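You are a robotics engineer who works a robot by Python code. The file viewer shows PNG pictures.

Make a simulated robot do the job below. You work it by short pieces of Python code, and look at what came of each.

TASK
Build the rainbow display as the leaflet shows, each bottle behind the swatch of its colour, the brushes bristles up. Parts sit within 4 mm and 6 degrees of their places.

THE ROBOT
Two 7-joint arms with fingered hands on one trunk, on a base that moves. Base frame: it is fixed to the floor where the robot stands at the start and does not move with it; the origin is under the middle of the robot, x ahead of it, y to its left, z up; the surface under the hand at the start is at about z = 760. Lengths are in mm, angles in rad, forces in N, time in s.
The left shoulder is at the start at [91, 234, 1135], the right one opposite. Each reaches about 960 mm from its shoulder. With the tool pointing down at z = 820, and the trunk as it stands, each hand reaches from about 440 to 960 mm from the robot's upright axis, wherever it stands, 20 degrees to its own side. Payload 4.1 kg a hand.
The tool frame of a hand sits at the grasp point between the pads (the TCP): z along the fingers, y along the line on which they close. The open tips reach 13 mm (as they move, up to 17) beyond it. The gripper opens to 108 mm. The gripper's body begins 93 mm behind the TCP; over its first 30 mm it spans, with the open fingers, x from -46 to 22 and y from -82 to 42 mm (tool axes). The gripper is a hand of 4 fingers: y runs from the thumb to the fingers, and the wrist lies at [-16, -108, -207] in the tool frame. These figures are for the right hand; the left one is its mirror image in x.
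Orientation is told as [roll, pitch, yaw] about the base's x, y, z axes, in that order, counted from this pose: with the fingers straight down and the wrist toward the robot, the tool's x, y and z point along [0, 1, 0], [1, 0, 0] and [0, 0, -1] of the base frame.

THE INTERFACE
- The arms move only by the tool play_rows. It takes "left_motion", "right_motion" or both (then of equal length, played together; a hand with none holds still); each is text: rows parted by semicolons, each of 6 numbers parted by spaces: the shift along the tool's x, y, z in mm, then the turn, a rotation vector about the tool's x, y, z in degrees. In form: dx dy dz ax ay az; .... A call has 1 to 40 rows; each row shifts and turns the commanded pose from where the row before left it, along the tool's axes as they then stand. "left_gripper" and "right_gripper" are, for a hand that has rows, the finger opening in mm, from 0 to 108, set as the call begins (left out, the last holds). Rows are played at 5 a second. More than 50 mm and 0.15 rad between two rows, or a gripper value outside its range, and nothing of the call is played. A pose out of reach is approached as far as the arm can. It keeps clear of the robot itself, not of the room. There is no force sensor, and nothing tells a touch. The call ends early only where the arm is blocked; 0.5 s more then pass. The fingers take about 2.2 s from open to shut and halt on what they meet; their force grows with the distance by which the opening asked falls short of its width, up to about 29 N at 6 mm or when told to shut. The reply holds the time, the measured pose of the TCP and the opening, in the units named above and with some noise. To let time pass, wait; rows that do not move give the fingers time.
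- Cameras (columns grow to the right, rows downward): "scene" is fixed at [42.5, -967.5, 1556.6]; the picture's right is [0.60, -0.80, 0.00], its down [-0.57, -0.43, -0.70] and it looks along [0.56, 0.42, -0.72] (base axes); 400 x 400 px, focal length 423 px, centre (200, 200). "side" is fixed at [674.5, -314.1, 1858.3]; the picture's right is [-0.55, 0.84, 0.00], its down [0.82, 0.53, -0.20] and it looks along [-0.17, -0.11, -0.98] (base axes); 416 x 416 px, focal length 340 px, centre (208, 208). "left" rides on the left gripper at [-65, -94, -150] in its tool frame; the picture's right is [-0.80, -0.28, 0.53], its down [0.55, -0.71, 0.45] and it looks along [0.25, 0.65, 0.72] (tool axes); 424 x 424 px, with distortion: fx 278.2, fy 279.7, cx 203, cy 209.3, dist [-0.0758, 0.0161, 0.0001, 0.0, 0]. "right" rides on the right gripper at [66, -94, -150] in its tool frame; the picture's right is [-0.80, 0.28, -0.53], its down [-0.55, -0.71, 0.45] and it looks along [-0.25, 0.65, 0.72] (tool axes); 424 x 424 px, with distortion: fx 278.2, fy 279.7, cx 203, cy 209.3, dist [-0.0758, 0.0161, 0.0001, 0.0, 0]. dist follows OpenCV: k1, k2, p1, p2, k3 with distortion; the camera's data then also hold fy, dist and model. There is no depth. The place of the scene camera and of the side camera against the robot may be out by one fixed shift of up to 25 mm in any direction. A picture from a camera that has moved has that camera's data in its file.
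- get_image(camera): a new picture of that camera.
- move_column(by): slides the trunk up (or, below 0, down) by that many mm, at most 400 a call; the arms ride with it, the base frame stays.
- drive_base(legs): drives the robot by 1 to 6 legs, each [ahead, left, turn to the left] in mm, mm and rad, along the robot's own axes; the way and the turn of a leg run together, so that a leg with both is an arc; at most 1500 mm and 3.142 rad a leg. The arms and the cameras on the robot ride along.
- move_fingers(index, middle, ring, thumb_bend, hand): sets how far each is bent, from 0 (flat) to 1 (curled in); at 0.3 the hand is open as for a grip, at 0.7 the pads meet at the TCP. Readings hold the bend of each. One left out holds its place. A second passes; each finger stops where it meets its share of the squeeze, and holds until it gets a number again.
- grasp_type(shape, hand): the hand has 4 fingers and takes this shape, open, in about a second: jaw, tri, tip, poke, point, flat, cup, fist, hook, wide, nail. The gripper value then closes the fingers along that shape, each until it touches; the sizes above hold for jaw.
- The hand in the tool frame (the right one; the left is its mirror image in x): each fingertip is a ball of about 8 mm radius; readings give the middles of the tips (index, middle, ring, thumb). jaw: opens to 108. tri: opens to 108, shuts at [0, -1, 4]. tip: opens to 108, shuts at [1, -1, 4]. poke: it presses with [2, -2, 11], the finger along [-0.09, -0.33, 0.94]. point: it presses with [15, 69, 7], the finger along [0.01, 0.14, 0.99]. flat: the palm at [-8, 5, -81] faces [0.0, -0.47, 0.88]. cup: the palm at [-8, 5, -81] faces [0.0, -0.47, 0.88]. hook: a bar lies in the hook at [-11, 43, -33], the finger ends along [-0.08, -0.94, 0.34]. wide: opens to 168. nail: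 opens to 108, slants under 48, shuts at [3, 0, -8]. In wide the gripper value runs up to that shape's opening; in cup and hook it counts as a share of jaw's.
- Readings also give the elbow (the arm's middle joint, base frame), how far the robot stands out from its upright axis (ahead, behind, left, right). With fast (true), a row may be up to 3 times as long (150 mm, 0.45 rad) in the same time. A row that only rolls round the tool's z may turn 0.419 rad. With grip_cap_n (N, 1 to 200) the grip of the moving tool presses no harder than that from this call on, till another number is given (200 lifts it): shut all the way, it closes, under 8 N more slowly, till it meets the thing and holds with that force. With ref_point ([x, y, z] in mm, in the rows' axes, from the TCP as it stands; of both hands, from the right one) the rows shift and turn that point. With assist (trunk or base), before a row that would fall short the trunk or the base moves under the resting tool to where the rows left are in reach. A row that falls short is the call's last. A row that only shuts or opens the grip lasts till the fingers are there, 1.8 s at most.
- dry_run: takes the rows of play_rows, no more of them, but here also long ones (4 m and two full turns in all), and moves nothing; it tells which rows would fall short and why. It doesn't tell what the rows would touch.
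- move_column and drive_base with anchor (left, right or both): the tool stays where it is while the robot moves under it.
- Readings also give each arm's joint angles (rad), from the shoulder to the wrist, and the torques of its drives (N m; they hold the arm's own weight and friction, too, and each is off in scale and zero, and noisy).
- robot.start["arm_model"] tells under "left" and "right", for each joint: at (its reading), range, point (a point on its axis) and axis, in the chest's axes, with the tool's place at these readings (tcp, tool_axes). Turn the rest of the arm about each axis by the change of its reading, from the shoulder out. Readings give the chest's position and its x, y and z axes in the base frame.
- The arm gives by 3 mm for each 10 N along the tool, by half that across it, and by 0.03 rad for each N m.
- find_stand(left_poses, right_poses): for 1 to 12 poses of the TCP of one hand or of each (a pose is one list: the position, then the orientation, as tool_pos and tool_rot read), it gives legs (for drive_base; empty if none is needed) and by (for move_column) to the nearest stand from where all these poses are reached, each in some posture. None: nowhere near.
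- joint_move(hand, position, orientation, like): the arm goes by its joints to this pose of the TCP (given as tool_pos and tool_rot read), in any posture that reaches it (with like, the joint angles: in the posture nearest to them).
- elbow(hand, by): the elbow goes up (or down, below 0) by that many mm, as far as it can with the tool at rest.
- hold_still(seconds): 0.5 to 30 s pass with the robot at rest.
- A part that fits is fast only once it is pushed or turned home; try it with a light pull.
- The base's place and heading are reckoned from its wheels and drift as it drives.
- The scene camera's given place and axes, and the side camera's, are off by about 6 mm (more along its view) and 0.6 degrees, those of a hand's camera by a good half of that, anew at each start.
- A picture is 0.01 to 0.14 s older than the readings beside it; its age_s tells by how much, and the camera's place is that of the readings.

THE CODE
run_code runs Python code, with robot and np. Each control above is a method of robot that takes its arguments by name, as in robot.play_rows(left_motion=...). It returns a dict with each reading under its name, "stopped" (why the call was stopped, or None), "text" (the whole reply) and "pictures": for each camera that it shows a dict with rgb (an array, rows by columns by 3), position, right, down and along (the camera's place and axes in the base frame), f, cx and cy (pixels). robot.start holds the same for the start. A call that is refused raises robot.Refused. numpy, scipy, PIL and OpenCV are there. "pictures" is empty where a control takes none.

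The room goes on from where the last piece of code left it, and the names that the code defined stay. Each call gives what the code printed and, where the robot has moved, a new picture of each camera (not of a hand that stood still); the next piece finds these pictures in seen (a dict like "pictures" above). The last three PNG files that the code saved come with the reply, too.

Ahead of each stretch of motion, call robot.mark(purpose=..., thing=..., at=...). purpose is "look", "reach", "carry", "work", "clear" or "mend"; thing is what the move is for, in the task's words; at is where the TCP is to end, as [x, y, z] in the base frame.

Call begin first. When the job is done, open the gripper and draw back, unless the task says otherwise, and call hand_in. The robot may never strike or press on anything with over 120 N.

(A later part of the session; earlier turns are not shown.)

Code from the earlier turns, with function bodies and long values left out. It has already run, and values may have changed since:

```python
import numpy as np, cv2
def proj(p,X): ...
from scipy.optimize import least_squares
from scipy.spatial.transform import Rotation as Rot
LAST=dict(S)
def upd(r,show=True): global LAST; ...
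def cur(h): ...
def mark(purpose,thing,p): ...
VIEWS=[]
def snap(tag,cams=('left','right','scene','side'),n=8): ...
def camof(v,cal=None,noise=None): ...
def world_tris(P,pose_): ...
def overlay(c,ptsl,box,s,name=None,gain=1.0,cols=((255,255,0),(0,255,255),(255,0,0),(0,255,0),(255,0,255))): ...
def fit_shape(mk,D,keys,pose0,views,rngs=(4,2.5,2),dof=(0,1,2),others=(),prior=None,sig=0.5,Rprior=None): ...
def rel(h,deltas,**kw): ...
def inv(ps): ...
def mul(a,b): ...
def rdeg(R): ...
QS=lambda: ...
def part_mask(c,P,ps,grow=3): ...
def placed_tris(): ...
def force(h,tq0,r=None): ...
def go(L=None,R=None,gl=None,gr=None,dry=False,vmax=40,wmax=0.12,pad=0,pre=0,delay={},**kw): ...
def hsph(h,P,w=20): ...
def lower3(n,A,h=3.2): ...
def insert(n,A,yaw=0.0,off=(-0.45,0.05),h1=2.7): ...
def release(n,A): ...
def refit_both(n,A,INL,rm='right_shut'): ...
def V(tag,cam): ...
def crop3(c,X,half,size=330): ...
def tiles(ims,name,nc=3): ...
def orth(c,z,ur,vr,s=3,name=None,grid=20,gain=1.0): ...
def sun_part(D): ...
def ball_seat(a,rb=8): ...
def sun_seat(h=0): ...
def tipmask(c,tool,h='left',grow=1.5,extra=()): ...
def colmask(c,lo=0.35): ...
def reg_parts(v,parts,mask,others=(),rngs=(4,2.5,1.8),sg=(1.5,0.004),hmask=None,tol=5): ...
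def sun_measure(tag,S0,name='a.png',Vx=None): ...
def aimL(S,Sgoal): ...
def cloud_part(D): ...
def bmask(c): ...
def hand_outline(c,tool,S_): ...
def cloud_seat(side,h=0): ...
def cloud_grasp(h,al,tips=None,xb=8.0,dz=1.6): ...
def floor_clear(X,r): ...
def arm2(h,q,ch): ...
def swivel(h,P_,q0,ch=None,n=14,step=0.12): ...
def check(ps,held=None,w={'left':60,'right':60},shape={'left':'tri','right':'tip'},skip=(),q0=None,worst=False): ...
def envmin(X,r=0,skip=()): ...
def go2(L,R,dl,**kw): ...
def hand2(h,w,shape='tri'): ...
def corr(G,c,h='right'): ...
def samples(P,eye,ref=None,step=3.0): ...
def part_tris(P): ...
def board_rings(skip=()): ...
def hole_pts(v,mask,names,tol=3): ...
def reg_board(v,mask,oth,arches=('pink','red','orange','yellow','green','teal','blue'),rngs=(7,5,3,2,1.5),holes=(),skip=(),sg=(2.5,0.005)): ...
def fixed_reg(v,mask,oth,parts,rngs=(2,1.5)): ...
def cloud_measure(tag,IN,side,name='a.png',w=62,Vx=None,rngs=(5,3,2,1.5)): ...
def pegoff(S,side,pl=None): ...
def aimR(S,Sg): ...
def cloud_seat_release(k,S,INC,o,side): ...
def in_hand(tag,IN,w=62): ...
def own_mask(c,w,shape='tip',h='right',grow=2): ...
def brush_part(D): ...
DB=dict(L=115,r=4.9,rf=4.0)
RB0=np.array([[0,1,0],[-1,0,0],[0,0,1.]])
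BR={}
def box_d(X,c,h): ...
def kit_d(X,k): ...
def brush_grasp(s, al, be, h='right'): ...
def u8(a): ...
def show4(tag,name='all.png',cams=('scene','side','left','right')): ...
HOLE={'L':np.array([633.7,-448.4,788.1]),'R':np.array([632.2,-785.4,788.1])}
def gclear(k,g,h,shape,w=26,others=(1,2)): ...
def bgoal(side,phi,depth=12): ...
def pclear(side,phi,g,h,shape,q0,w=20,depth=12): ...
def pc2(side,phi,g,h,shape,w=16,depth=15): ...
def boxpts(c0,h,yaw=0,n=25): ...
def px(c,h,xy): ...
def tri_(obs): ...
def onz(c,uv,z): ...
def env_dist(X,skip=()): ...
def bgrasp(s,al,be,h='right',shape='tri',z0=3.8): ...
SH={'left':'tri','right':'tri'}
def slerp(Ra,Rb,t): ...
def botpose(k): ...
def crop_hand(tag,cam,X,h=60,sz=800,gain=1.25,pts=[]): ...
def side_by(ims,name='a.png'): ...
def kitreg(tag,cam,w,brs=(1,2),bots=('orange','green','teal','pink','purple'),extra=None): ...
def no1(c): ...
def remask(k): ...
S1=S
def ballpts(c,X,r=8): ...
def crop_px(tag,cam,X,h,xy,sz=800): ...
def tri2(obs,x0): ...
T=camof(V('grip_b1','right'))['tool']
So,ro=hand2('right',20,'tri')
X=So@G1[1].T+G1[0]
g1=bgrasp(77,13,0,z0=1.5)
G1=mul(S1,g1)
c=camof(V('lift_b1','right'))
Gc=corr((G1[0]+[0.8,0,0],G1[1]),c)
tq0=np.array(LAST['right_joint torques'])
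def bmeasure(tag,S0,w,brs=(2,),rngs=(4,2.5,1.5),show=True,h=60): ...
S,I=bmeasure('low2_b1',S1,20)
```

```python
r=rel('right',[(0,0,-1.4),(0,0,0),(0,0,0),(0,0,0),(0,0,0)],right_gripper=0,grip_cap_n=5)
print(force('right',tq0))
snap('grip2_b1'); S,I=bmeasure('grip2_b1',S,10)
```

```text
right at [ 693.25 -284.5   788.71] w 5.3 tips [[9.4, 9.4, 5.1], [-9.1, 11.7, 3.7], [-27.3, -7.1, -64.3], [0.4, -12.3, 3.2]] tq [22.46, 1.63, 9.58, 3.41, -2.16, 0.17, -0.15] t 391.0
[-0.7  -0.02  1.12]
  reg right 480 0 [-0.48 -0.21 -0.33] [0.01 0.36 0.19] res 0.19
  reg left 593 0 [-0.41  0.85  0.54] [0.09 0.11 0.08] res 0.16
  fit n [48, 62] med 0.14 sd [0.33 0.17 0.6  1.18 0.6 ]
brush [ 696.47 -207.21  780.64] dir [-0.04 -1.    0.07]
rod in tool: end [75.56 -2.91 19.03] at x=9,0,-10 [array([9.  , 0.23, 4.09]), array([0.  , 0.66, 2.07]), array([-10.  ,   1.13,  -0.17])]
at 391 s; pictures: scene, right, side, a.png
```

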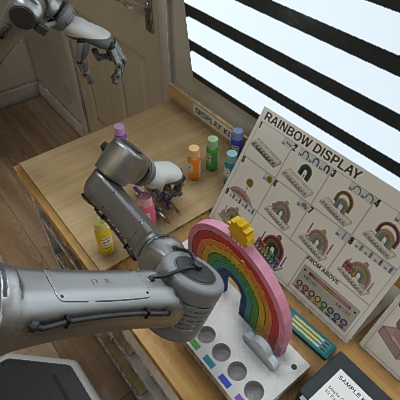

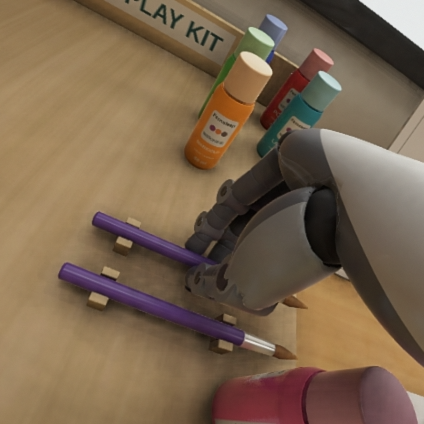

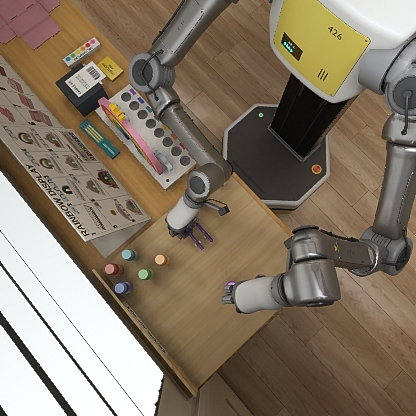

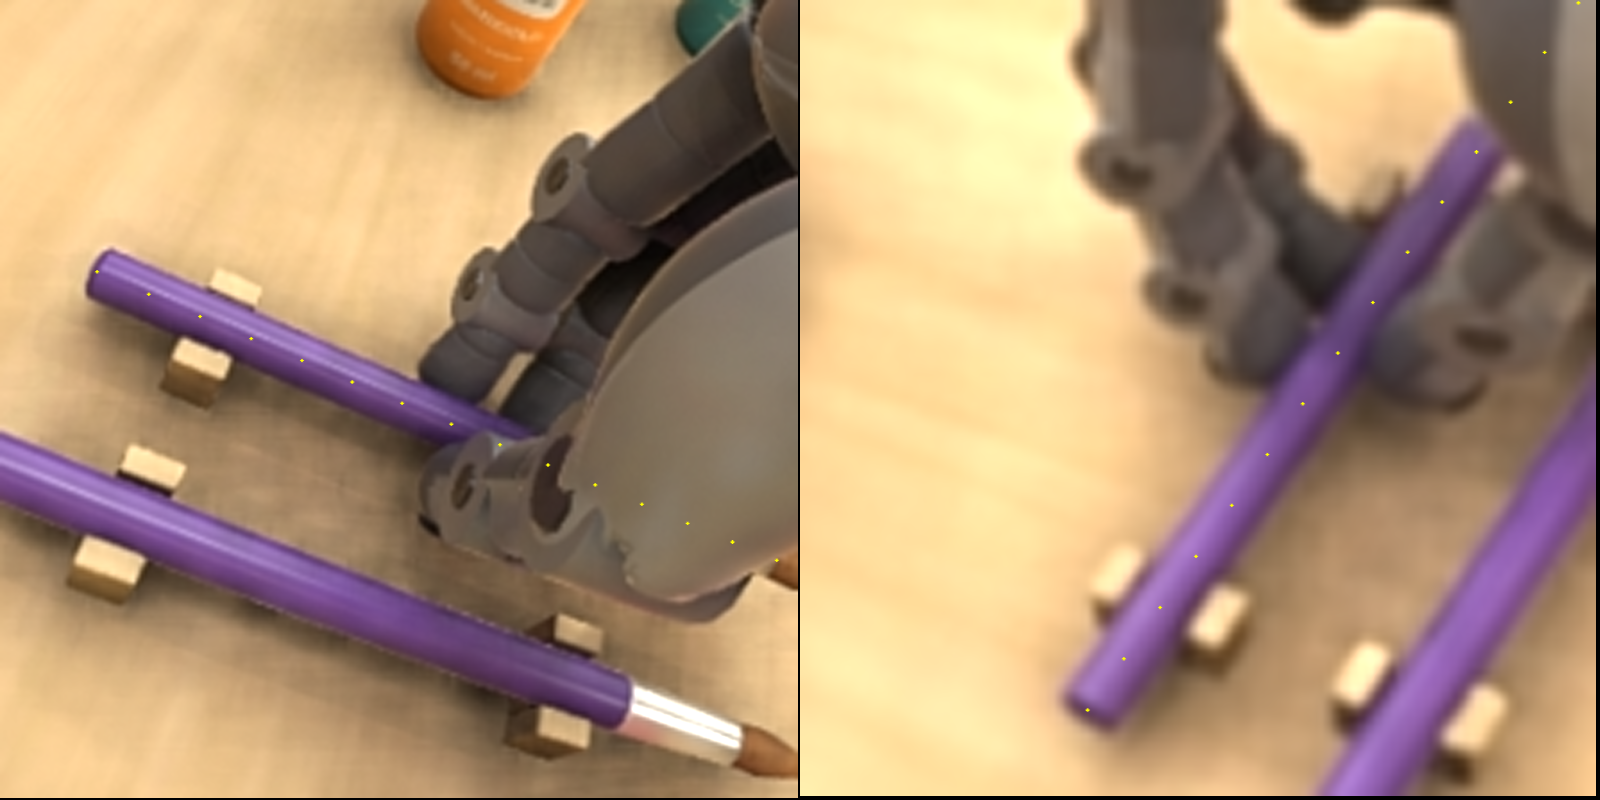

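```python
r=rel('right',[(0,0,3),(0,0,4),(0,0,4)],grip_cap_n=4)
snap('lift2_b1'); S,I2=bmeasure('lift2_b1',mul(camof(V('lift2_b1','right'))['tool'],I),10,rngs=(6,4,2.5,1.5))
```

```text
right at [ 693.11 -285.08  800.74] w 4.4 tips [[8.9, 8.8, 4.6], [-8.7, 10.2, 4.8], [-27.4, -5.3, -67.6], [1.0, -12.8, 3.3]] tq [23.1, 2.25, 9.84, 3.11, -2.07, 0.11, -0.14] t 392.1
  reg right 485 0 [-0.42  0.3  -1.31] [-0.01  0.33  0.2 ] res 0.18
  reg left 587 0 [-0.38  0.81  0.66] [0.1  0.13 0.09] res 0.17
  fit n [50, 70] med 0.16 sd [0.31 0.16 0.59 1.2  0.58]
brush [ 695.4  -207.71  787.76] dir [-0.04 -0.99  0.13]
rod in tool: end [74.48 -3.91 22.84] at x=9,0,-10 [array([ 9.  , -0.96,  4.  ]), array([ 0.  , -0.56,  1.41]), array([-10.  ,  -0.11,  -1.47])]
at 392 s; pictures: scene, right, side, a.png
```

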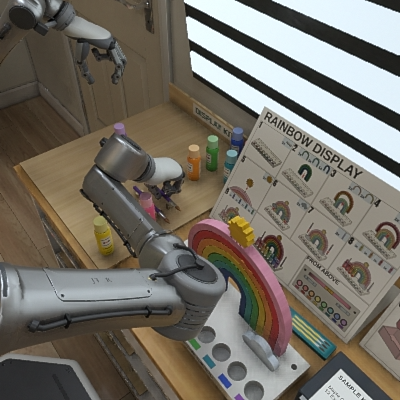

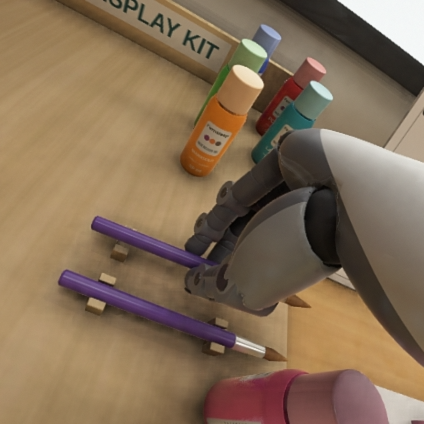

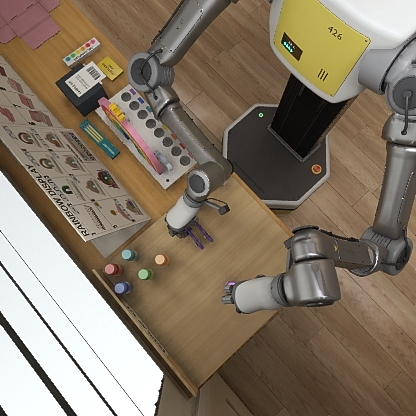

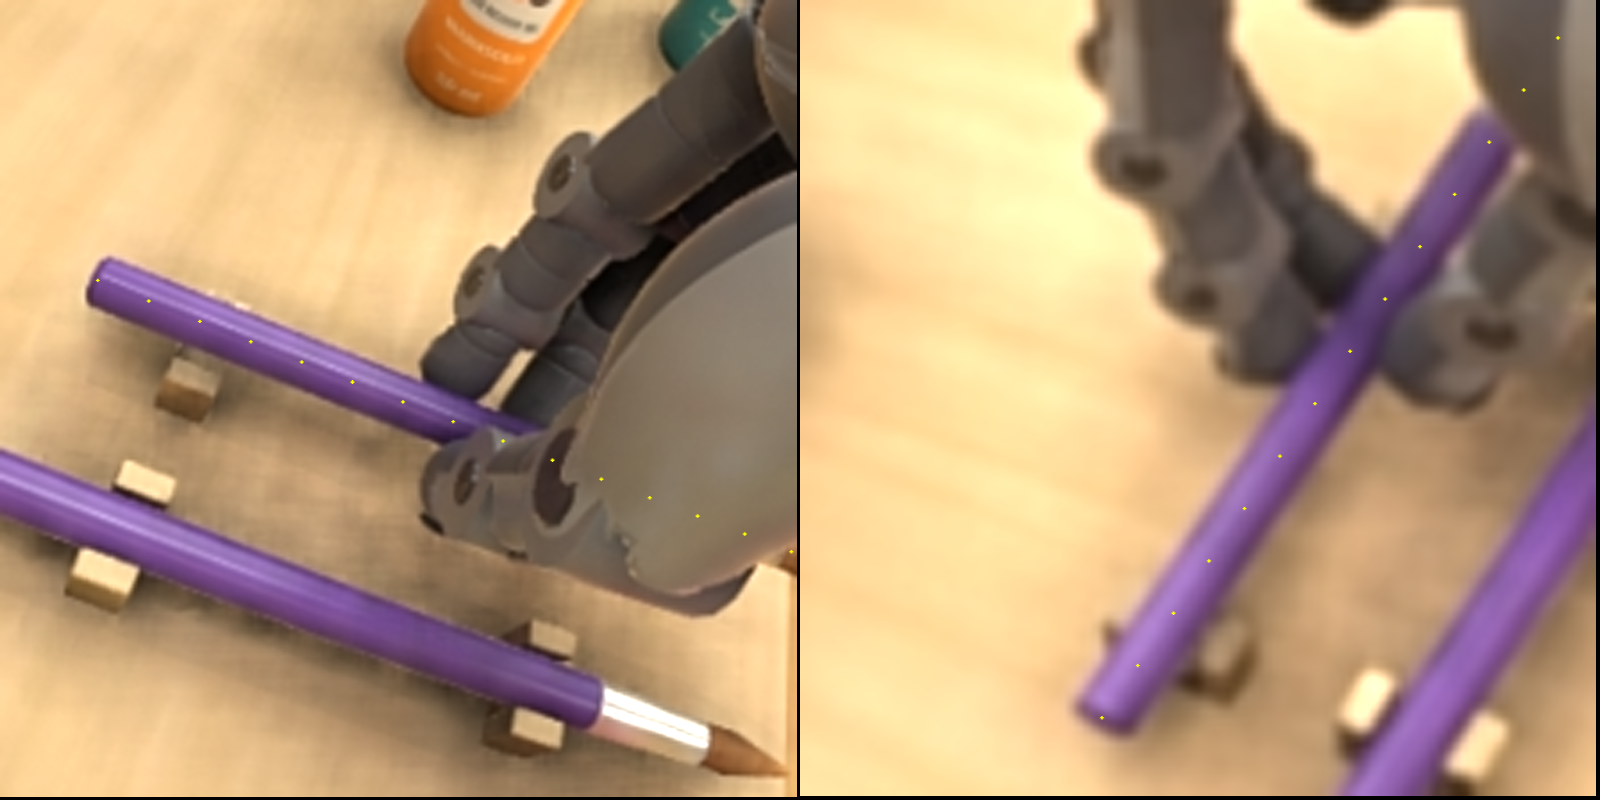

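```python
r=upd(robot.hold_still(seconds=1.0)); print(LAST['right_width'],LAST['right_fingertips'],r['t']); print(r['text'])
snap('lift3_b1'); S,I3=bmeasure('lift3_b1',mul(camof(V('lift3_b1','right'))['tool'],I2),10,rngs=(6,4,2.5,1.5))
```

```text
4.8 [[8.9, 8.8, 4.6], [-8.7, 10.2, 4.8], [-27.4, -5.3, -67.6], [1.0, -12.8, 3.3]] 393.1
t: 393.1
left_tool_pos: [655.5, -229.1, 1010.5]
left_tool_rot: [-0.003, 0.0, -0.703]
left_width: 41.1
left_shape: tri
left_bend: [0.55, 0.55, 0.95, 0.54]
left_fingertips: [[-9.9, 26.6, 4.4], [8.9, 28.7, 3.5], [27.1, -7.2, -60.1], [2.4, -28.1, 3.2]]
left_joint angles: [0.52, 0.723, -0.093, 2.133, 0.915, -1.712, 0.25]
left_joint torques: [19.75, 7.97, 4.42, 2.97, -0.45, 0.75, 0.03]
left_elbow: [379.4, 14.8, 993.6]
right_tool_pos: [595.2, -454.0, 800.8]
right_tool_rot: [0.147, -0.01, -0.348]
right_width: 4.8
right_shape: tri
right_bend: [0.68, 0.68, 1.0, 0.67]
right_fingertips: [[8.9, 8.8, 4.6], [-8.7, 10.2, 4.8], [-27.4, -5.3, -67.6], [1.0, -12.8, 3.3]]
right_joint angles: [0.915, 0.346, -1.353, 1.71, 0.269, -1.424, 1.738]
right_joint torques: [22.79, 1.69, 9.84, 3.07, -2.26, 0.15, -0.12]
right_elbow: [299.8, -750.9, 1005.3]
trunk travel left (down, up): [-725.0, 215.0]
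robot x, y, heading: [-11.7, -370.7, -0.252]
stands out: [678.0, 289.0, 555.0, 346.0]
chest position: [-5.5, -372.2, 1217.7]
chest axes: [[0.9688, -0.2478, -0.004], [0.2478, 0.9688, -0.0013], [0.0042, 0.0002, 1.0]]
  reg right 476 0 [-0.39  0.38 -1.22] [-0.01  0.36  0.19] res 0.17
  reg left 586 0 [-0.41  0.78  0.8 ] [0.13 0.12 0.08] res 0.16
  fit n [51, 72] med 0.12 sd [0.28 0.16 0.54 1.06 0.52]
brush [ 694.64 -207.9   787.87] dir [-0.03 -0.99  0.13]
rod in tool: end [74.34 -4.71 22.59] at x=9,0,-10 [array([ 9.  , -1.16,  3.9 ]), array([ 0.  , -0.67,  1.33]), array([-10.  ,  -0.13,  -1.53])]
at 393 s; pictures: scene, side, a.png
```

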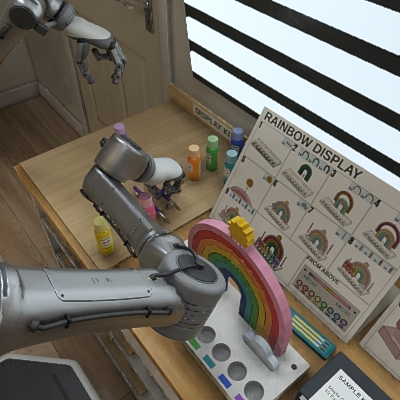

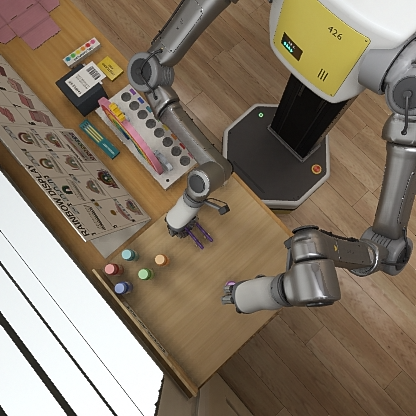

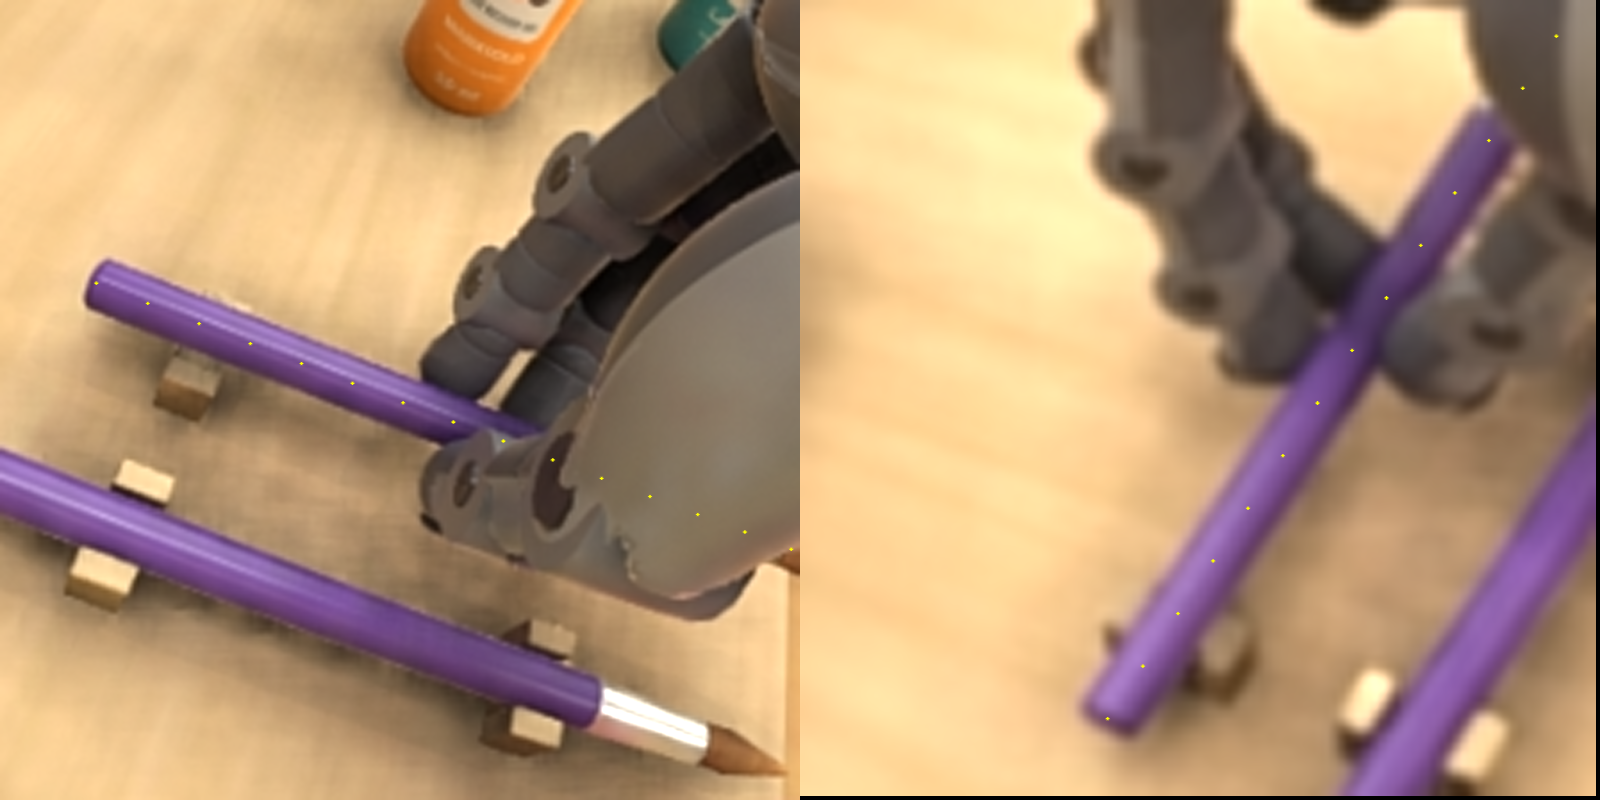

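```python
c=camof(V('lift3_b1','right')); 
side_by([crop_hand('lift3_b1','right',S[0]+S[1][:,0]*150,30,gain=1.3,pts=[np.array([S[0]+S[1][:,0]*s for s in(140,150,160)])]),crop_hand('hv_b1','right',BR[2][0]+RB0[:,0]*145,25,gain=1.3,pts=[np.array([BR[2][0]+RB0[:,0]*s for s in(115,140,150,160)])])])
```

```text
at 393 s; pictures: a.png
```

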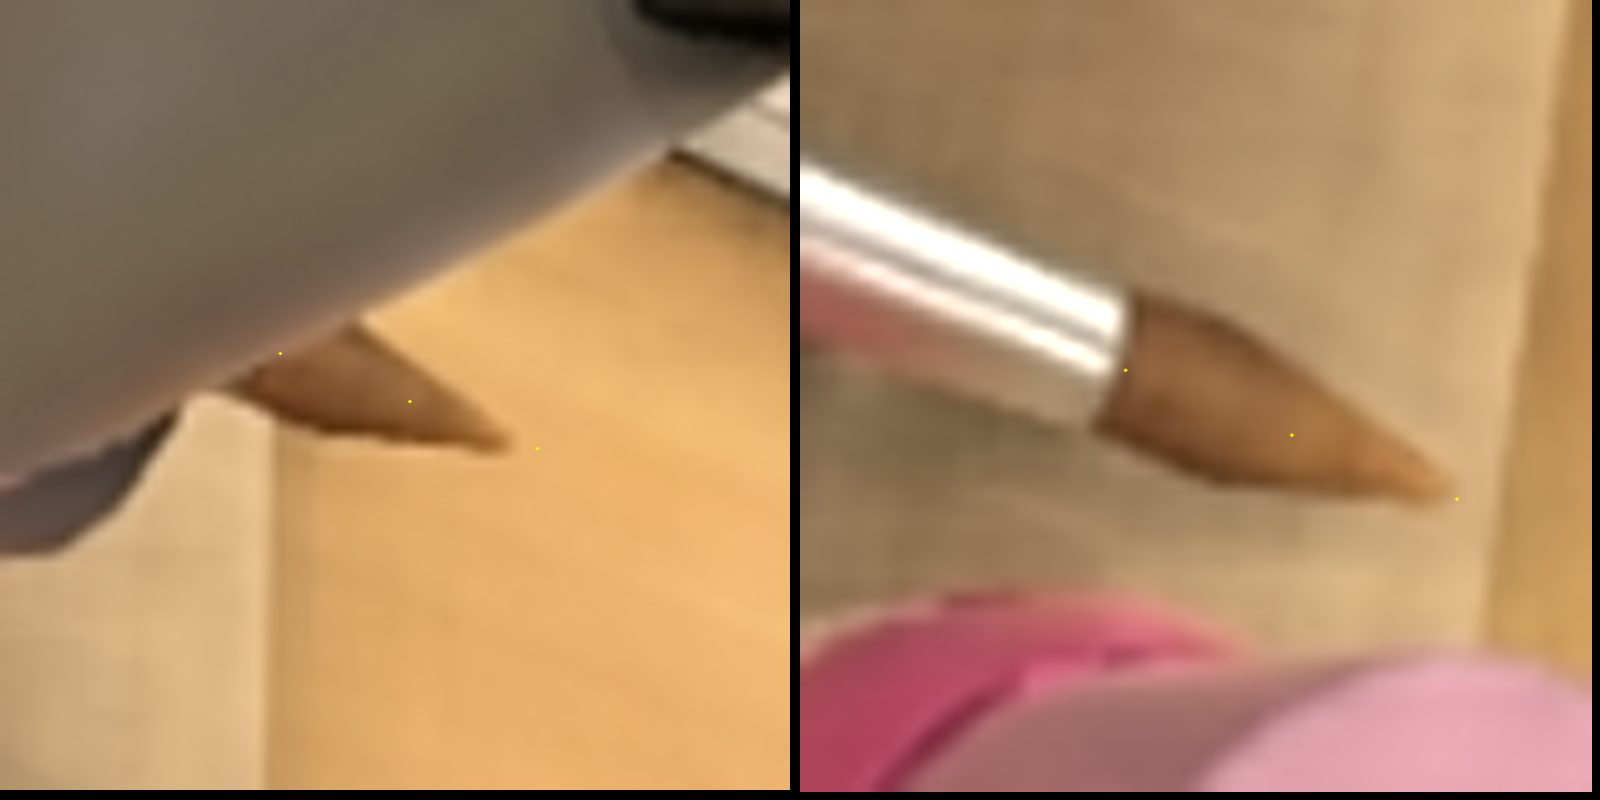

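```python
_samples1=samples
def samples(P,eye,ref=None,step=3.0):
    if 'rev' not in P: return _samples1(P,eye,ref,step)
    X=[];Tn=[];W=[]; e=np.array(eye,float); rho=np.hypot(e[1],e[2]); a0=np.arctan2(e[2],e[1])
    for (s0,r0,s1,r1,n,w) in P['rev']:
        k=(r1-r0)/(s1-s0)
        for t in (np.arange(n)+.5)/n:
            s=s0+(s1-s0)*t; r=r0+(r1-r0)*t; da=np.arccos(np.clip((r+k*(e[0]-s))/rho,-1,1))
            for sg in(1,-1):
                a=a0+sg*da; X.append([s,(r+.03)*np.cos(a),(r+.03)*np.sin(a)]); T=np.array([1,k*np.cos(a),k*np.sin(a)]); Tn.append(T/np.linalg.norm(T)); W.append(w)
    for (s,r,sd,w) in P['ends']:      # sd -1: face looks toward -x
        seen_=(e[0]-s)*sd>0
        for d in np.linspace(-1,1,9):
            a=a0+d+(np.pi if (seen_ and s<1) else 0); X.append([s+sd*.03,r*np.cos(a),r*np.sin(a)]); Tn.append([0,-np.sin(a),np.cos(a)]); W.append(w)
    return np.array(X),np.array(Tn),np.array(W,float)
DB2=dict(L=115.,r=4.9,rf=4.0,F=139.5,C=160.5,k=0.28,re=4.3)
def brush2(D):
    return dict(cyl=[((0.1,0,0),(D['L']-0.1,0,0),D['r']-0.6)],rev=[(2,D['r'],D['L']-2,D['r'],36,1),(D['L']+2,D['rf'],D['F']-1,D['rf'],6,.6),(148,(D['C']-148)*D['k'],157,(D['C']-157)*D['k'],8,1)],
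        ends=[(0,D['re'],-1,1),(D['L'],D['r'],1,.7),(D['F'],D['rf'],1,.7)])
vw=[]
for tag,w in[('hv_b1',24),('low_b1',24),('lift3_b1',10),('lift_b1',5)]:
    c=camof(V(tag,'right')); vw.append((c,own_mask(c,w,'tri')))
for tag in('b0','lift3_b1'):
    if tag=='b0': V('b0','left')['noise']=V('lift3_b1','left')['noise']
    c=camof(V(tag,'left')); m=np.zeros((424,424),bool); 
    if tag!='b0': m[:190]=True
    vw.append((c,m))
S2,DB2,vis=fit_shape(brush2,DB2,['L','r','rf','F','C','k'],BR[2],vw,rngs=(3,2,1.5),dof=(0,1,2,3,5)); print(S2[0],rdeg(S2[1]@RB0.T),DB2)
overlay(vw[0][0],[vis[0]],(50,260,300,400),6,'a.png',1.2);
```

```text
fit n [127, 127, 126, 127, 51, 47] med 0.25 sd [0.09 0.1  0.32 0.51 0.14 0.2  0.03 0.16 0.29 0.82 0.02]
[ 657.56 -205.51  781.15] [-0.9   0.   -0.21] {'L': 114.58771768438008, 'r': 4.791913690587831, 'rf': 3.680843415204299, 'F': 138.0431777004562, 'C': 161.96352980183238, 'k': 0.2432546415003032, 're': 4.3}
at 393 s; pictures: a.png
```

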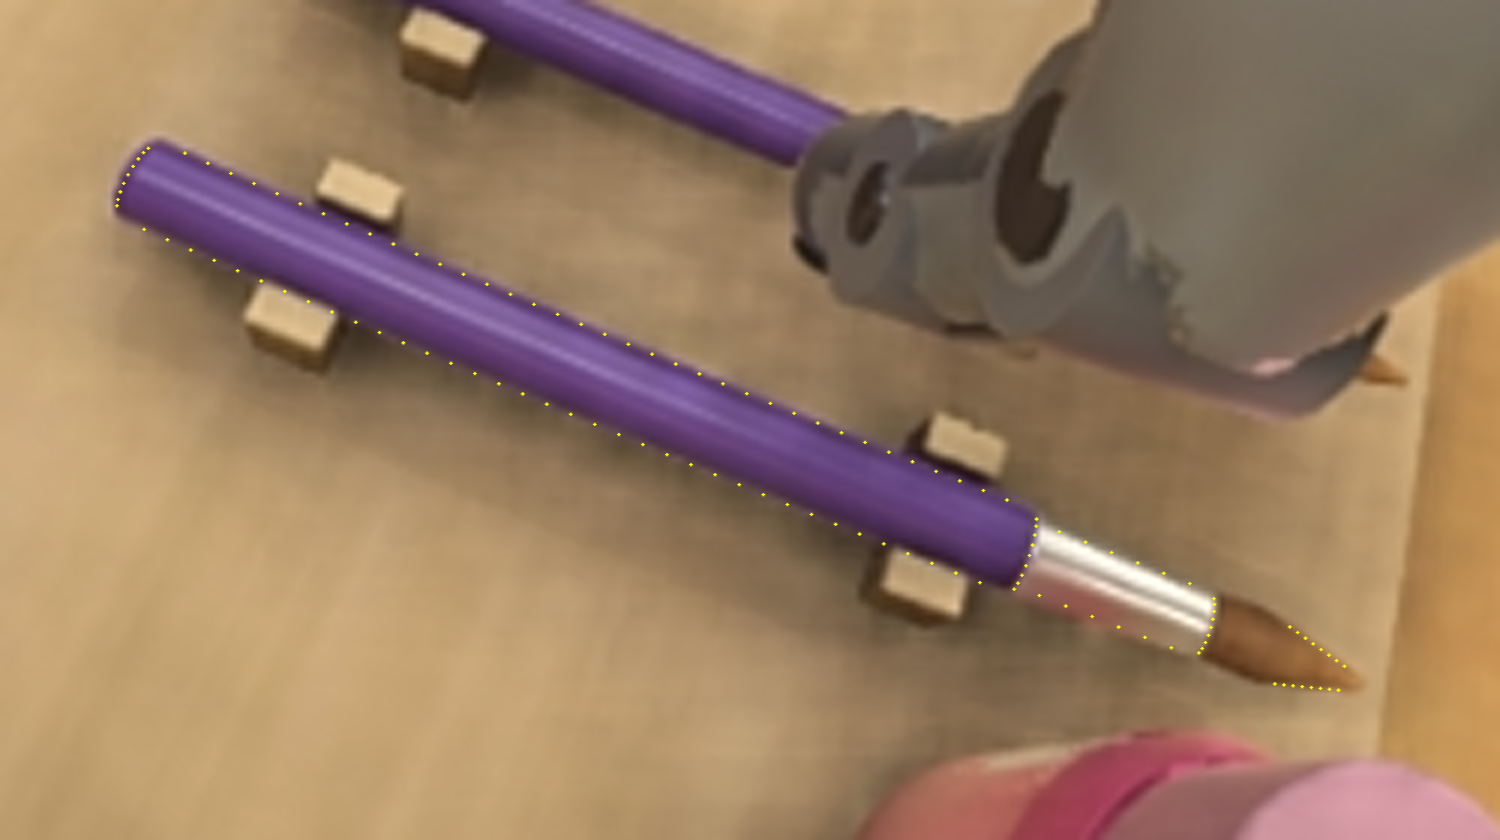

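```python
BR[2]=(np.array([657.55,-205.55,781.8]),RB0)
PB2=brush2(DB2)
def rodmask(c,S,s0,s1,r=9):
    m=np.zeros(c['rgb'].shape[:2],np.uint8)
    a,b=proj(c,np.array([S[0]+S[1][:,0]*s0,S[0]+S[1][:,0]*s1])); d=(b-a)/np.linalg.norm(b-a); n=np.array([-d[1],d[0]])*r*c['f']/np.linalg.norm(S[0]+S[1][:,0]*(s0+s1)/2-c['position'])*1.3
    cv2.fillPoly(m,[np.array([a+n,b+n,b-n,a-n]).astype(np.int32)],1); return m>0
def inhand(tag,I0,pin,hid=(62,149),sd=0.3,rngs=(4,2.5,1.5)):
    c=camof(V(tag,'right')); T=c['tool']; S0=mul(T,I0); X0=T[0]+T[1]@pin
    def pr(ps):
        d=X0-ps[0]; d=d-ps[1][:,0]*(d@ps[1][:,0]); return np.r_[d/sd,(ps[1][:,1]@S0[1][:,2])*50]
    S,_,vis=fit_shape(lambda D:PB2,{},[],S0,[(c,rodmask(c,S0,*hid))],rngs=rngs,dof=range(6),prior=pr,sig=0.35)
    I=mul(inv(T),S); print('  in hand: end',I[0],'dir',np.round(I[1][:,0],4),'at x=0',I[0]-I[1][:,0]*I[0][0]/I[1][0,0]); return I,vis[0]
cr=camof(V('lift3_b1','right')); cl=camof(V('lift3_b1','left'))
S,_,vis=fit_shape(lambda D:PB2,{},[],S,[(cr,rodmask(cr,S,62,149)),(cl,rodmask(cl,S,62,170))],rngs=(3,2,1.5),dof=(0,1,2,3,5),sig=0.35)
I3=mul(inv(cr['tool']),S); pin=I3[0]-I3[1][:,0]*I3[0][0]/I3[1][0,0]; print('two cams',I3[0],np.round(I3[1][:,0],4),pin)
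I4,vs=inhand('lift3_b1',I3,pin)
I5,_=inhand('lift2_b1',I3,pin)
overlay(cr,[vs],(80,200,330,330),6,'a.png',1.2);
```

```text
fit n [60, 48] med 0.12 sd [0.26 0.1  0.48 0.55 0.31]
two cams [74.64 -4.45 23.08] [-0.96  0.05 -0.27] [ 0.   -0.31  2.25]
  fit n [61] med 0.05 sd [0.54 0.15 0.96 1.01 1.98 0.62]
  in hand: end [74.56 -4.74 22.41] dir [-0.96  0.06 -0.26] at x=0 [ 0.   -0.28  2.23]
  fit n [61] med 0.05 sd [0.56 0.15 0.98 1.03 1.99 0.63]
  in hand: end [74.63 -4.2  22.15] dir [-0.96  0.05 -0.26] at x=0 [ 0.   -0.19  2.28]
at 393 s; pictures: a.png
```

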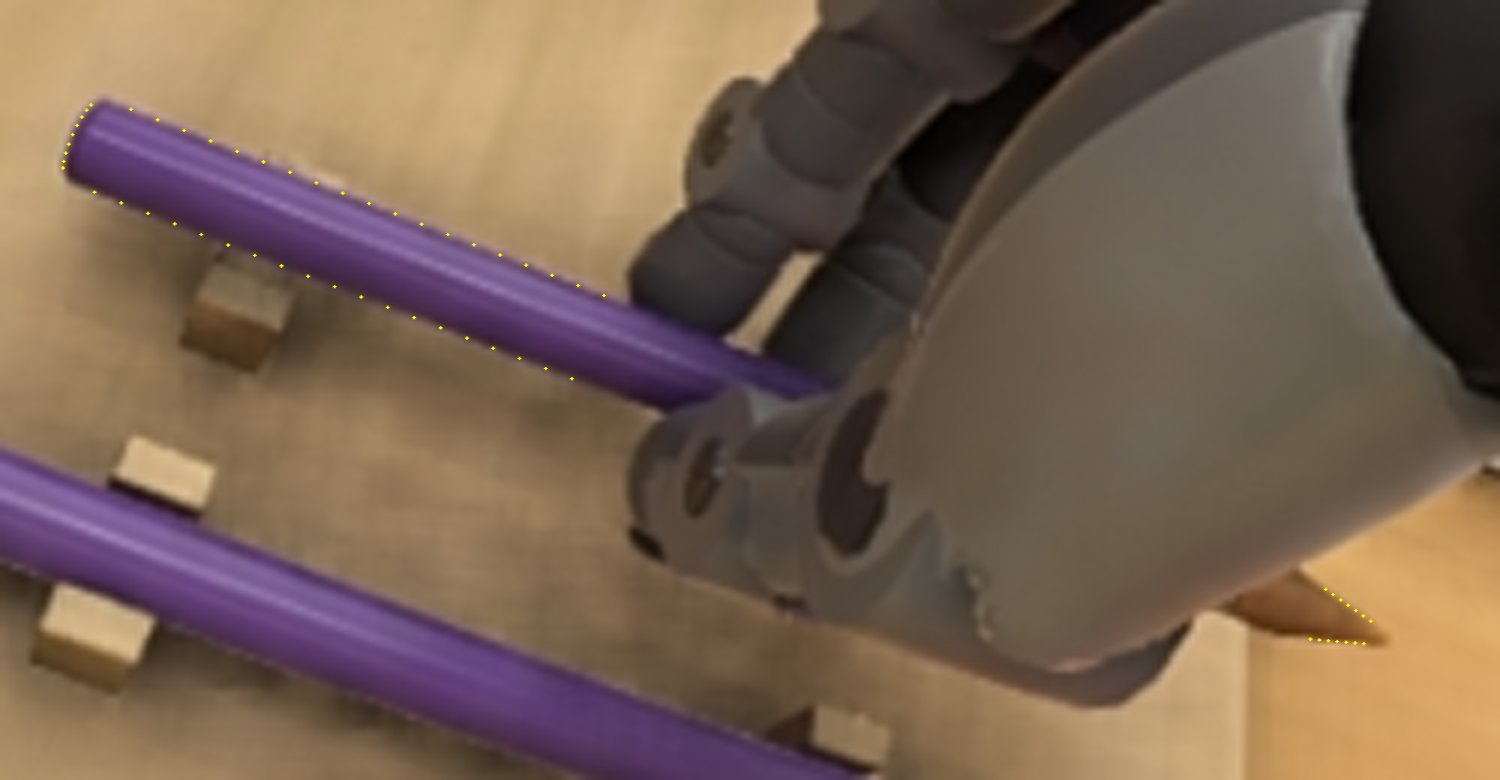

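```python
def normI(I):
    x=I[1][:,0]; z=-np.array([0,0,1.]); z=z-x*(x@z); z/=np.linalg.norm(z); return (I[0].copy(),np.c_[x,np.cross(z,x),z])
INb=normI(((I3[0]+I4[0])/2,I3[1])); PBF=dict(cyl=[((0,0,0),(160,0,0),4.9)])
OFFR=np.array([2,-2,1.])   # reading minus truth at the board (from the earlier parts)
def toolgoal(side,phi,dz,IN): return mul(bgoal(side,phi,-dz),inv(IN))
GH=toolgoal('R',20,9,INb); P0=cur('right'); print(GH, np.degrees(Rot.from_matrix(GH[1]@P0[1].T).magnitude()))
wp=[((690,-285,880),P0[1]),((600,-350,945),slerp(P0[1],GH[1],0.2)),((535,-520,960),slerp(P0[1],GH[1],0.55)),((540,-740,945),slerp(P0[1],GH[1],0.9)),((610,-795,925),GH[1]),(GH[0]+[0,0,14],GH[1],25),(GH[0],GH[1],12)]
ps=go(R=wp,dry=True,vmax=42,wmax=0.11); check(ps,held=('right',PBF,INb),w={'left':40,'right':8},shape=SH,worst=True)
```

```text
(array([ 630.31, -785.6 ,  875.2 ]), array([[-0.27, -0.33,  0.91],
       [-0.04,  0.94,  0.33],
       [-0.96,  0.05, -0.27]])) 129.68757882521993
28 rows; right hand would fall short: row 12, 13, 14, 15, 16, 17, 18, 19, 20, 21, 22 (row 12: joint 4 at its end (1 is at the shoulder); short by 21.0 mm and 0.087 rad; another posture of the arm reaches the last pose; with assist the robot looks for a place from which the rows are in reach)
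right fingertips at the last pose, as now bent (base frame): [[408.0, -912.0, 866.0], [412.0, -911.0, 884.0], [349.0, -933.0, 919.0], [410.0, -934.0, 874.0]]
  right hand (10, 'p_pink', 26) floor (26, 0) arm (43, 'p_sun', 3) held (24, 'p_cloud1', 25) q [  52.   85. -100.   84. -146.  -59.  140.] [27, 35, 55, 83, 124, 181, 216, 222, 206, 195, 183, 133, 91, 83]
  arm-arm [173, 170, 161, 163, 182, 207, 237, 271, 290, 310, 331, 354, 365, 365, 365, 366, 366, 366, 366, 366, 366, 366, 365, 365, 365, 365, 365, 365]
at 393 s; pictures: scene, side
```

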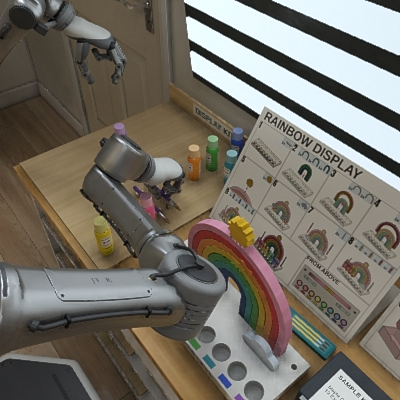

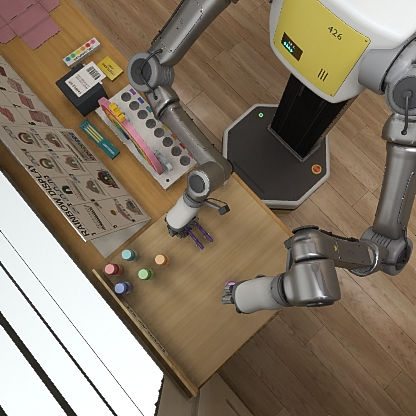

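```python
Rm=toolgoal('R',0,9,INb)[1]
wp=[((690,-285,880),P0[1]),((615,-350,945),slerp(P0[1],Rm,0.25)),((572,-480,925),slerp(P0[1],Rm,0.65)),((568,-630,905),Rm),((585,-780,908),GH[1]),(GH[0]+[-3,-2,18],GH[1],25),(GH[0],GH[1],12)]
ps=go(R=wp,dry=True,vmax=42,wmax=0.11); check(ps,held=('right',PBF,INb),w={'left':40,'right':8},shape=SH,worst=True)
```

```text
29 rows; every row is in reach
  right hand (10, 'p_pink', 27) floor (30, 0) arm (41, 'p_sun', 2) held (5, 'p_cloud1', 23) q [  62.   83. -115.   82. -139.  -63.  136.] [24, 31, 42, 56, 78, 103, 123, 140, 178, 192, 151, 130, 130, 96, 83]
  arm-arm [172, 169, 157, 165, 181, 201, 226, 254, 271, 287, 304, 322, 341, 362, 365, 365, 365, 365, 365, 365, 365, 365, 364, 364, 364, 364, 364, 364, 364]
at 393 s; pictures: scene, side
```

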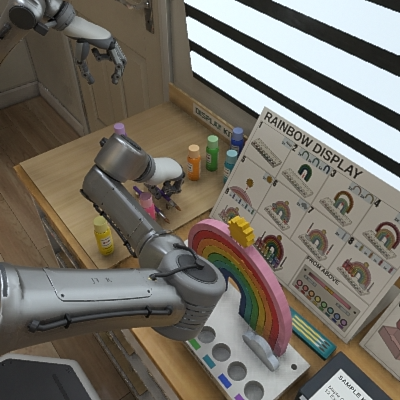

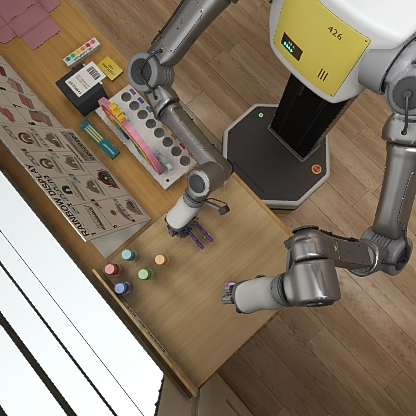

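```python
wp=[((683,-283,875),P0[1]),((612,-345,945),slerp(P0[1],Rm,0.25)),((572,-480,925),slerp(P0[1],Rm,0.65)),((570,-630,912),Rm),((590,-785,930),GH[1]),(GH[0]+[-2,-4,36],GH[1],25),(GH[0],GH[1],14)]
ps=go(R=wp,dry=True,vmax=42,wmax=0.11); check(ps,held=('right',PBF,INb),w={'left':40,'right':8},shape=SH,worst=True)
```

```text
30 rows; every row is in reach
  right hand (10, 'p_pink', 28) floor (30, 0) arm (42, 'p_sun', 2) held (14, 'p_cloud1', 22) q [  62.   83. -114.   82. -139.  -63.  136.] [27, 35, 47, 64, 90, 114, 131, 163, 188, 174, 140, 148, 126, 97, 83]
  arm-arm [172, 171, 158, 167, 182, 202, 227, 254, 269, 286, 304, 322, 342, 364, 365, 365, 365, 365, 365, 365, 365, 365, 364, 364, 364, 364, 364, 364, 364, 364]
at 393 s; pictures: scene, side
```

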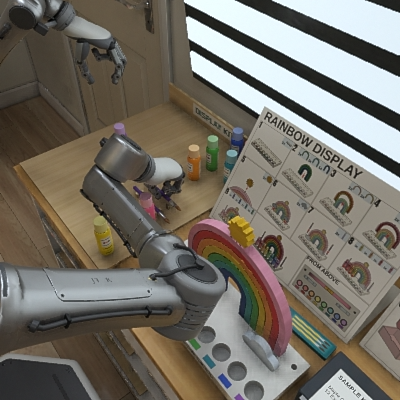

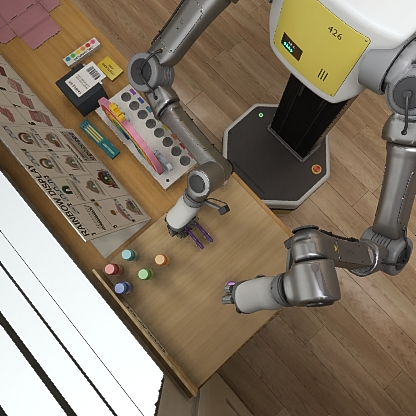

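```python
wp[-1]=(GH[0]+OFFR*[0.5,1,1],GH[1],14)
mark('carry','brush',GH[0]-[0,0,24])
r=go(R=wp,vmax=42,wmax=0.11); print(r['stopped'],LAST['right_fingertips'])
snap('pre_b1'); show4('pre_b1','a.png',('right','scene'))
```

```text
right at [ 630.26 -786.62  877.58] err [-1.05  0.99  1.38] rot err [-0.17  0.03  0.06] w 5.7 q [  67.   83. -123.   82. -135.  -65.  133.] t 400.4
None [[8.9, 8.8, 4.6], [-8.7, 10.2, 4.8], [-27.4, -5.3, -67.6], [0.4, -11.5, 3.4]]
at 400 s; pictures: scene, right, side, a.png
```

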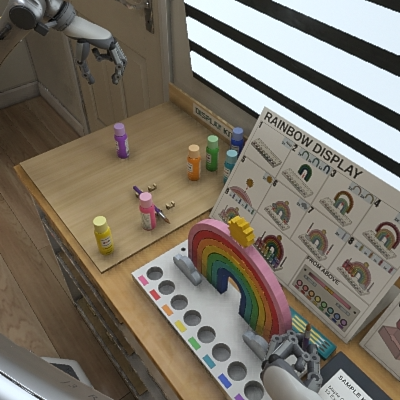

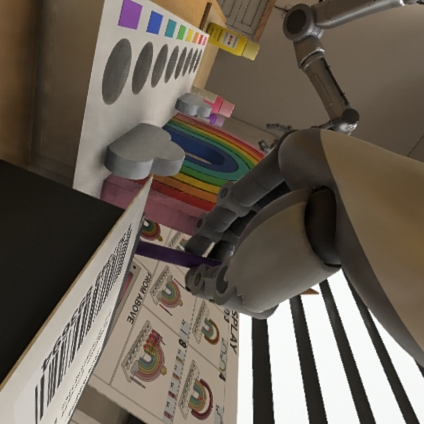

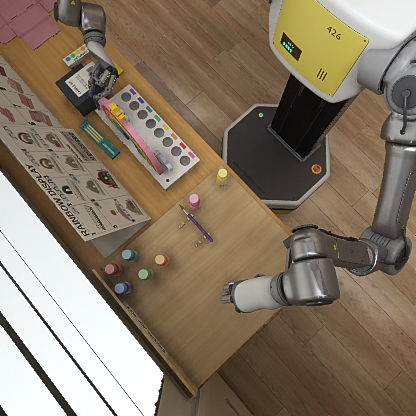

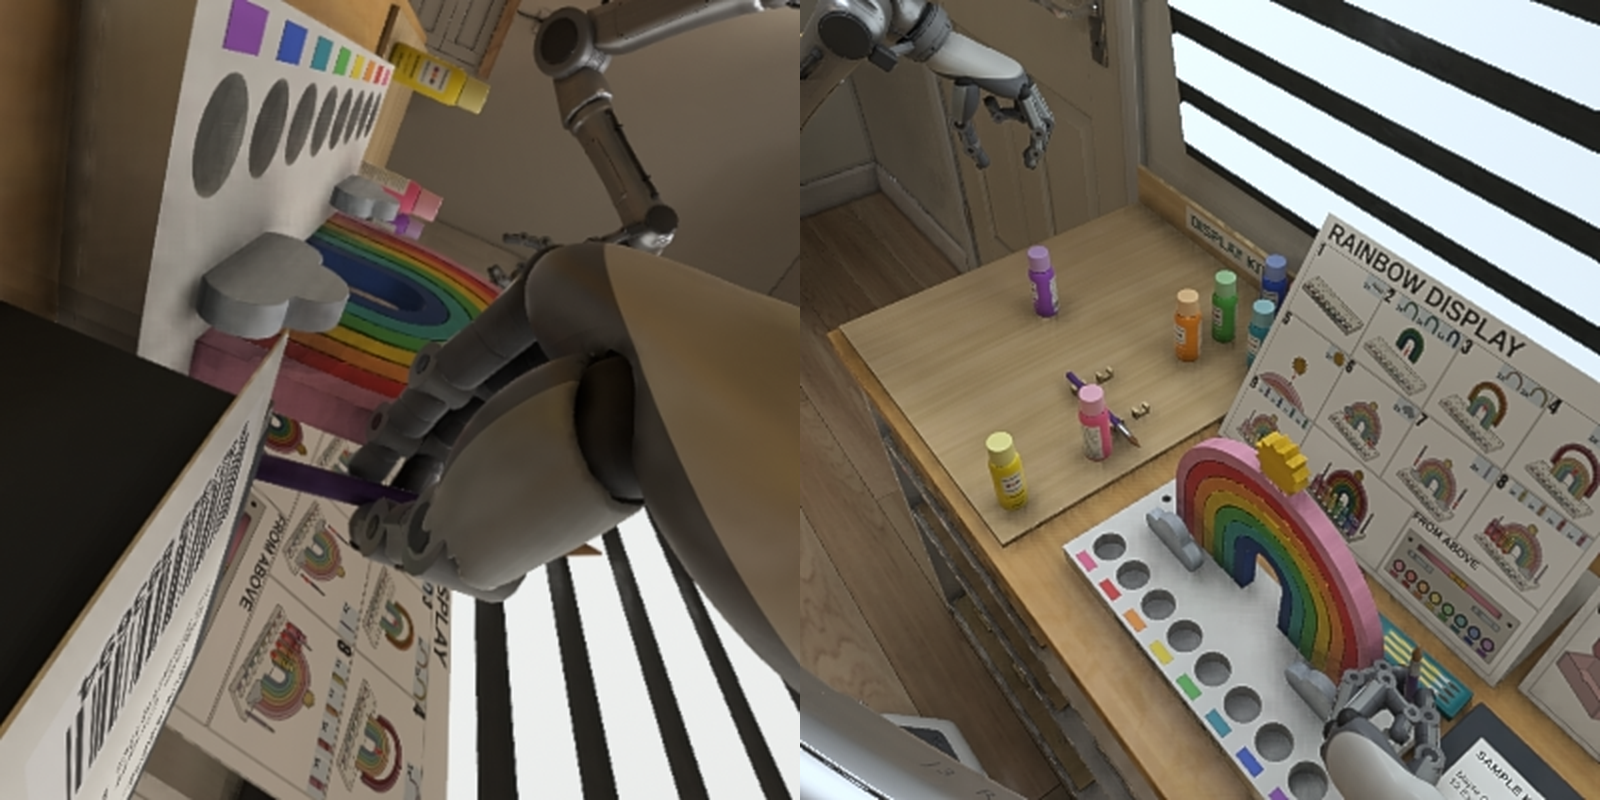

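```python
v=V('pre_b1','right'); v['noise']=np.zeros(6); c=camof(v); mk=own_mask(c,8,'tri'); 
PRN=[world_tris(dict(cyl=[]),(np.zeros(3),np.eye(3)))] if False else []
def boxtris(c0,h):
    C=np.array([[a,b,d] for a in(-1,1) for b in(-1,1) for d in(-1,1)])*h+c0
    F=[(0,1,3),(0,3,2),(4,6,7),(4,7,5),(0,4,5),(0,5,1),(2,3,7),(2,7,6),(0,2,6),(0,6,4),(1,5,7),(1,7,3)]
    return C[np.array(F)]
PRN=[boxtris(np.array([643,-882,801.5]),np.array([54,60,37.])),boxtris(np.array([573,-884,836.]),np.array([21,42,3.]))]
reg_board(v,mk,placed_tris()+PRN); c=camof(v); print(c['tool'][0],cur('right')[0])
def inhand(tag,I0,pin,hid=(62,149),sd=0.3,rngs=(4,2.5,1.5),lo=None,oth=(),ax=None):
    c=camof(V(tag,'right')); T=c['tool']; S0=mul(T,I0); X0=T[0]+T[1]@pin; s0=(X0-S0[0])@S0[1][:,0]
    def pr(ps):
        d=X0-ps[0]; s=d@ps[1][:,0]; d=d-ps[1][:,0]*s; return np.r_[d/sd,(ps[1][:,1]@S0[1][:,2])*50,(s-s0)/(ax or 50)]
    m=rodmask(c,S0,*hid)
    if lo: m|=rodmask(c,S0,-8,lo)
    S,_,vis=fit_shape(lambda D:PB2,{},[],S0,[(c,m)],rngs=rngs,dof=range(6),prior=pr,sig=0.35,others=oth)
    I=mul(inv(T),S); print('  in hand: end',I[0],'dir',np.round(I[1][:,0],4),'at x=0',I[0]-I[1][:,0]*I[0][0]/I[1][0,0]); return I,vis[0]
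ax=lambda S:np.array([S[0]+S[1][:,0]*s for s in np.arange(0,161,10)])
overlay(c,[proj(c,ax(mul(c['tool'],INb))),proj(c,HOLE['R'][None])],(60,170,340,340),5.5,'a.png',1.6);
side_by([crop_hand('pre_b1',k,np.array([632,-785,890.]),90,gain=1.3,pts=[ax(mul(c['tool'],INb))]) for k in('scene','side')],'b.png')
```

```text
reg right 959 0 [ 3.22 -1.75 -1.15] [ 0.17 -0.02  0.01] res 0.07 holes 
[ 633.49 -788.36  876.44] [ 630.26 -786.62  877.58]
at 400 s; pictures: a.png, b.png
```

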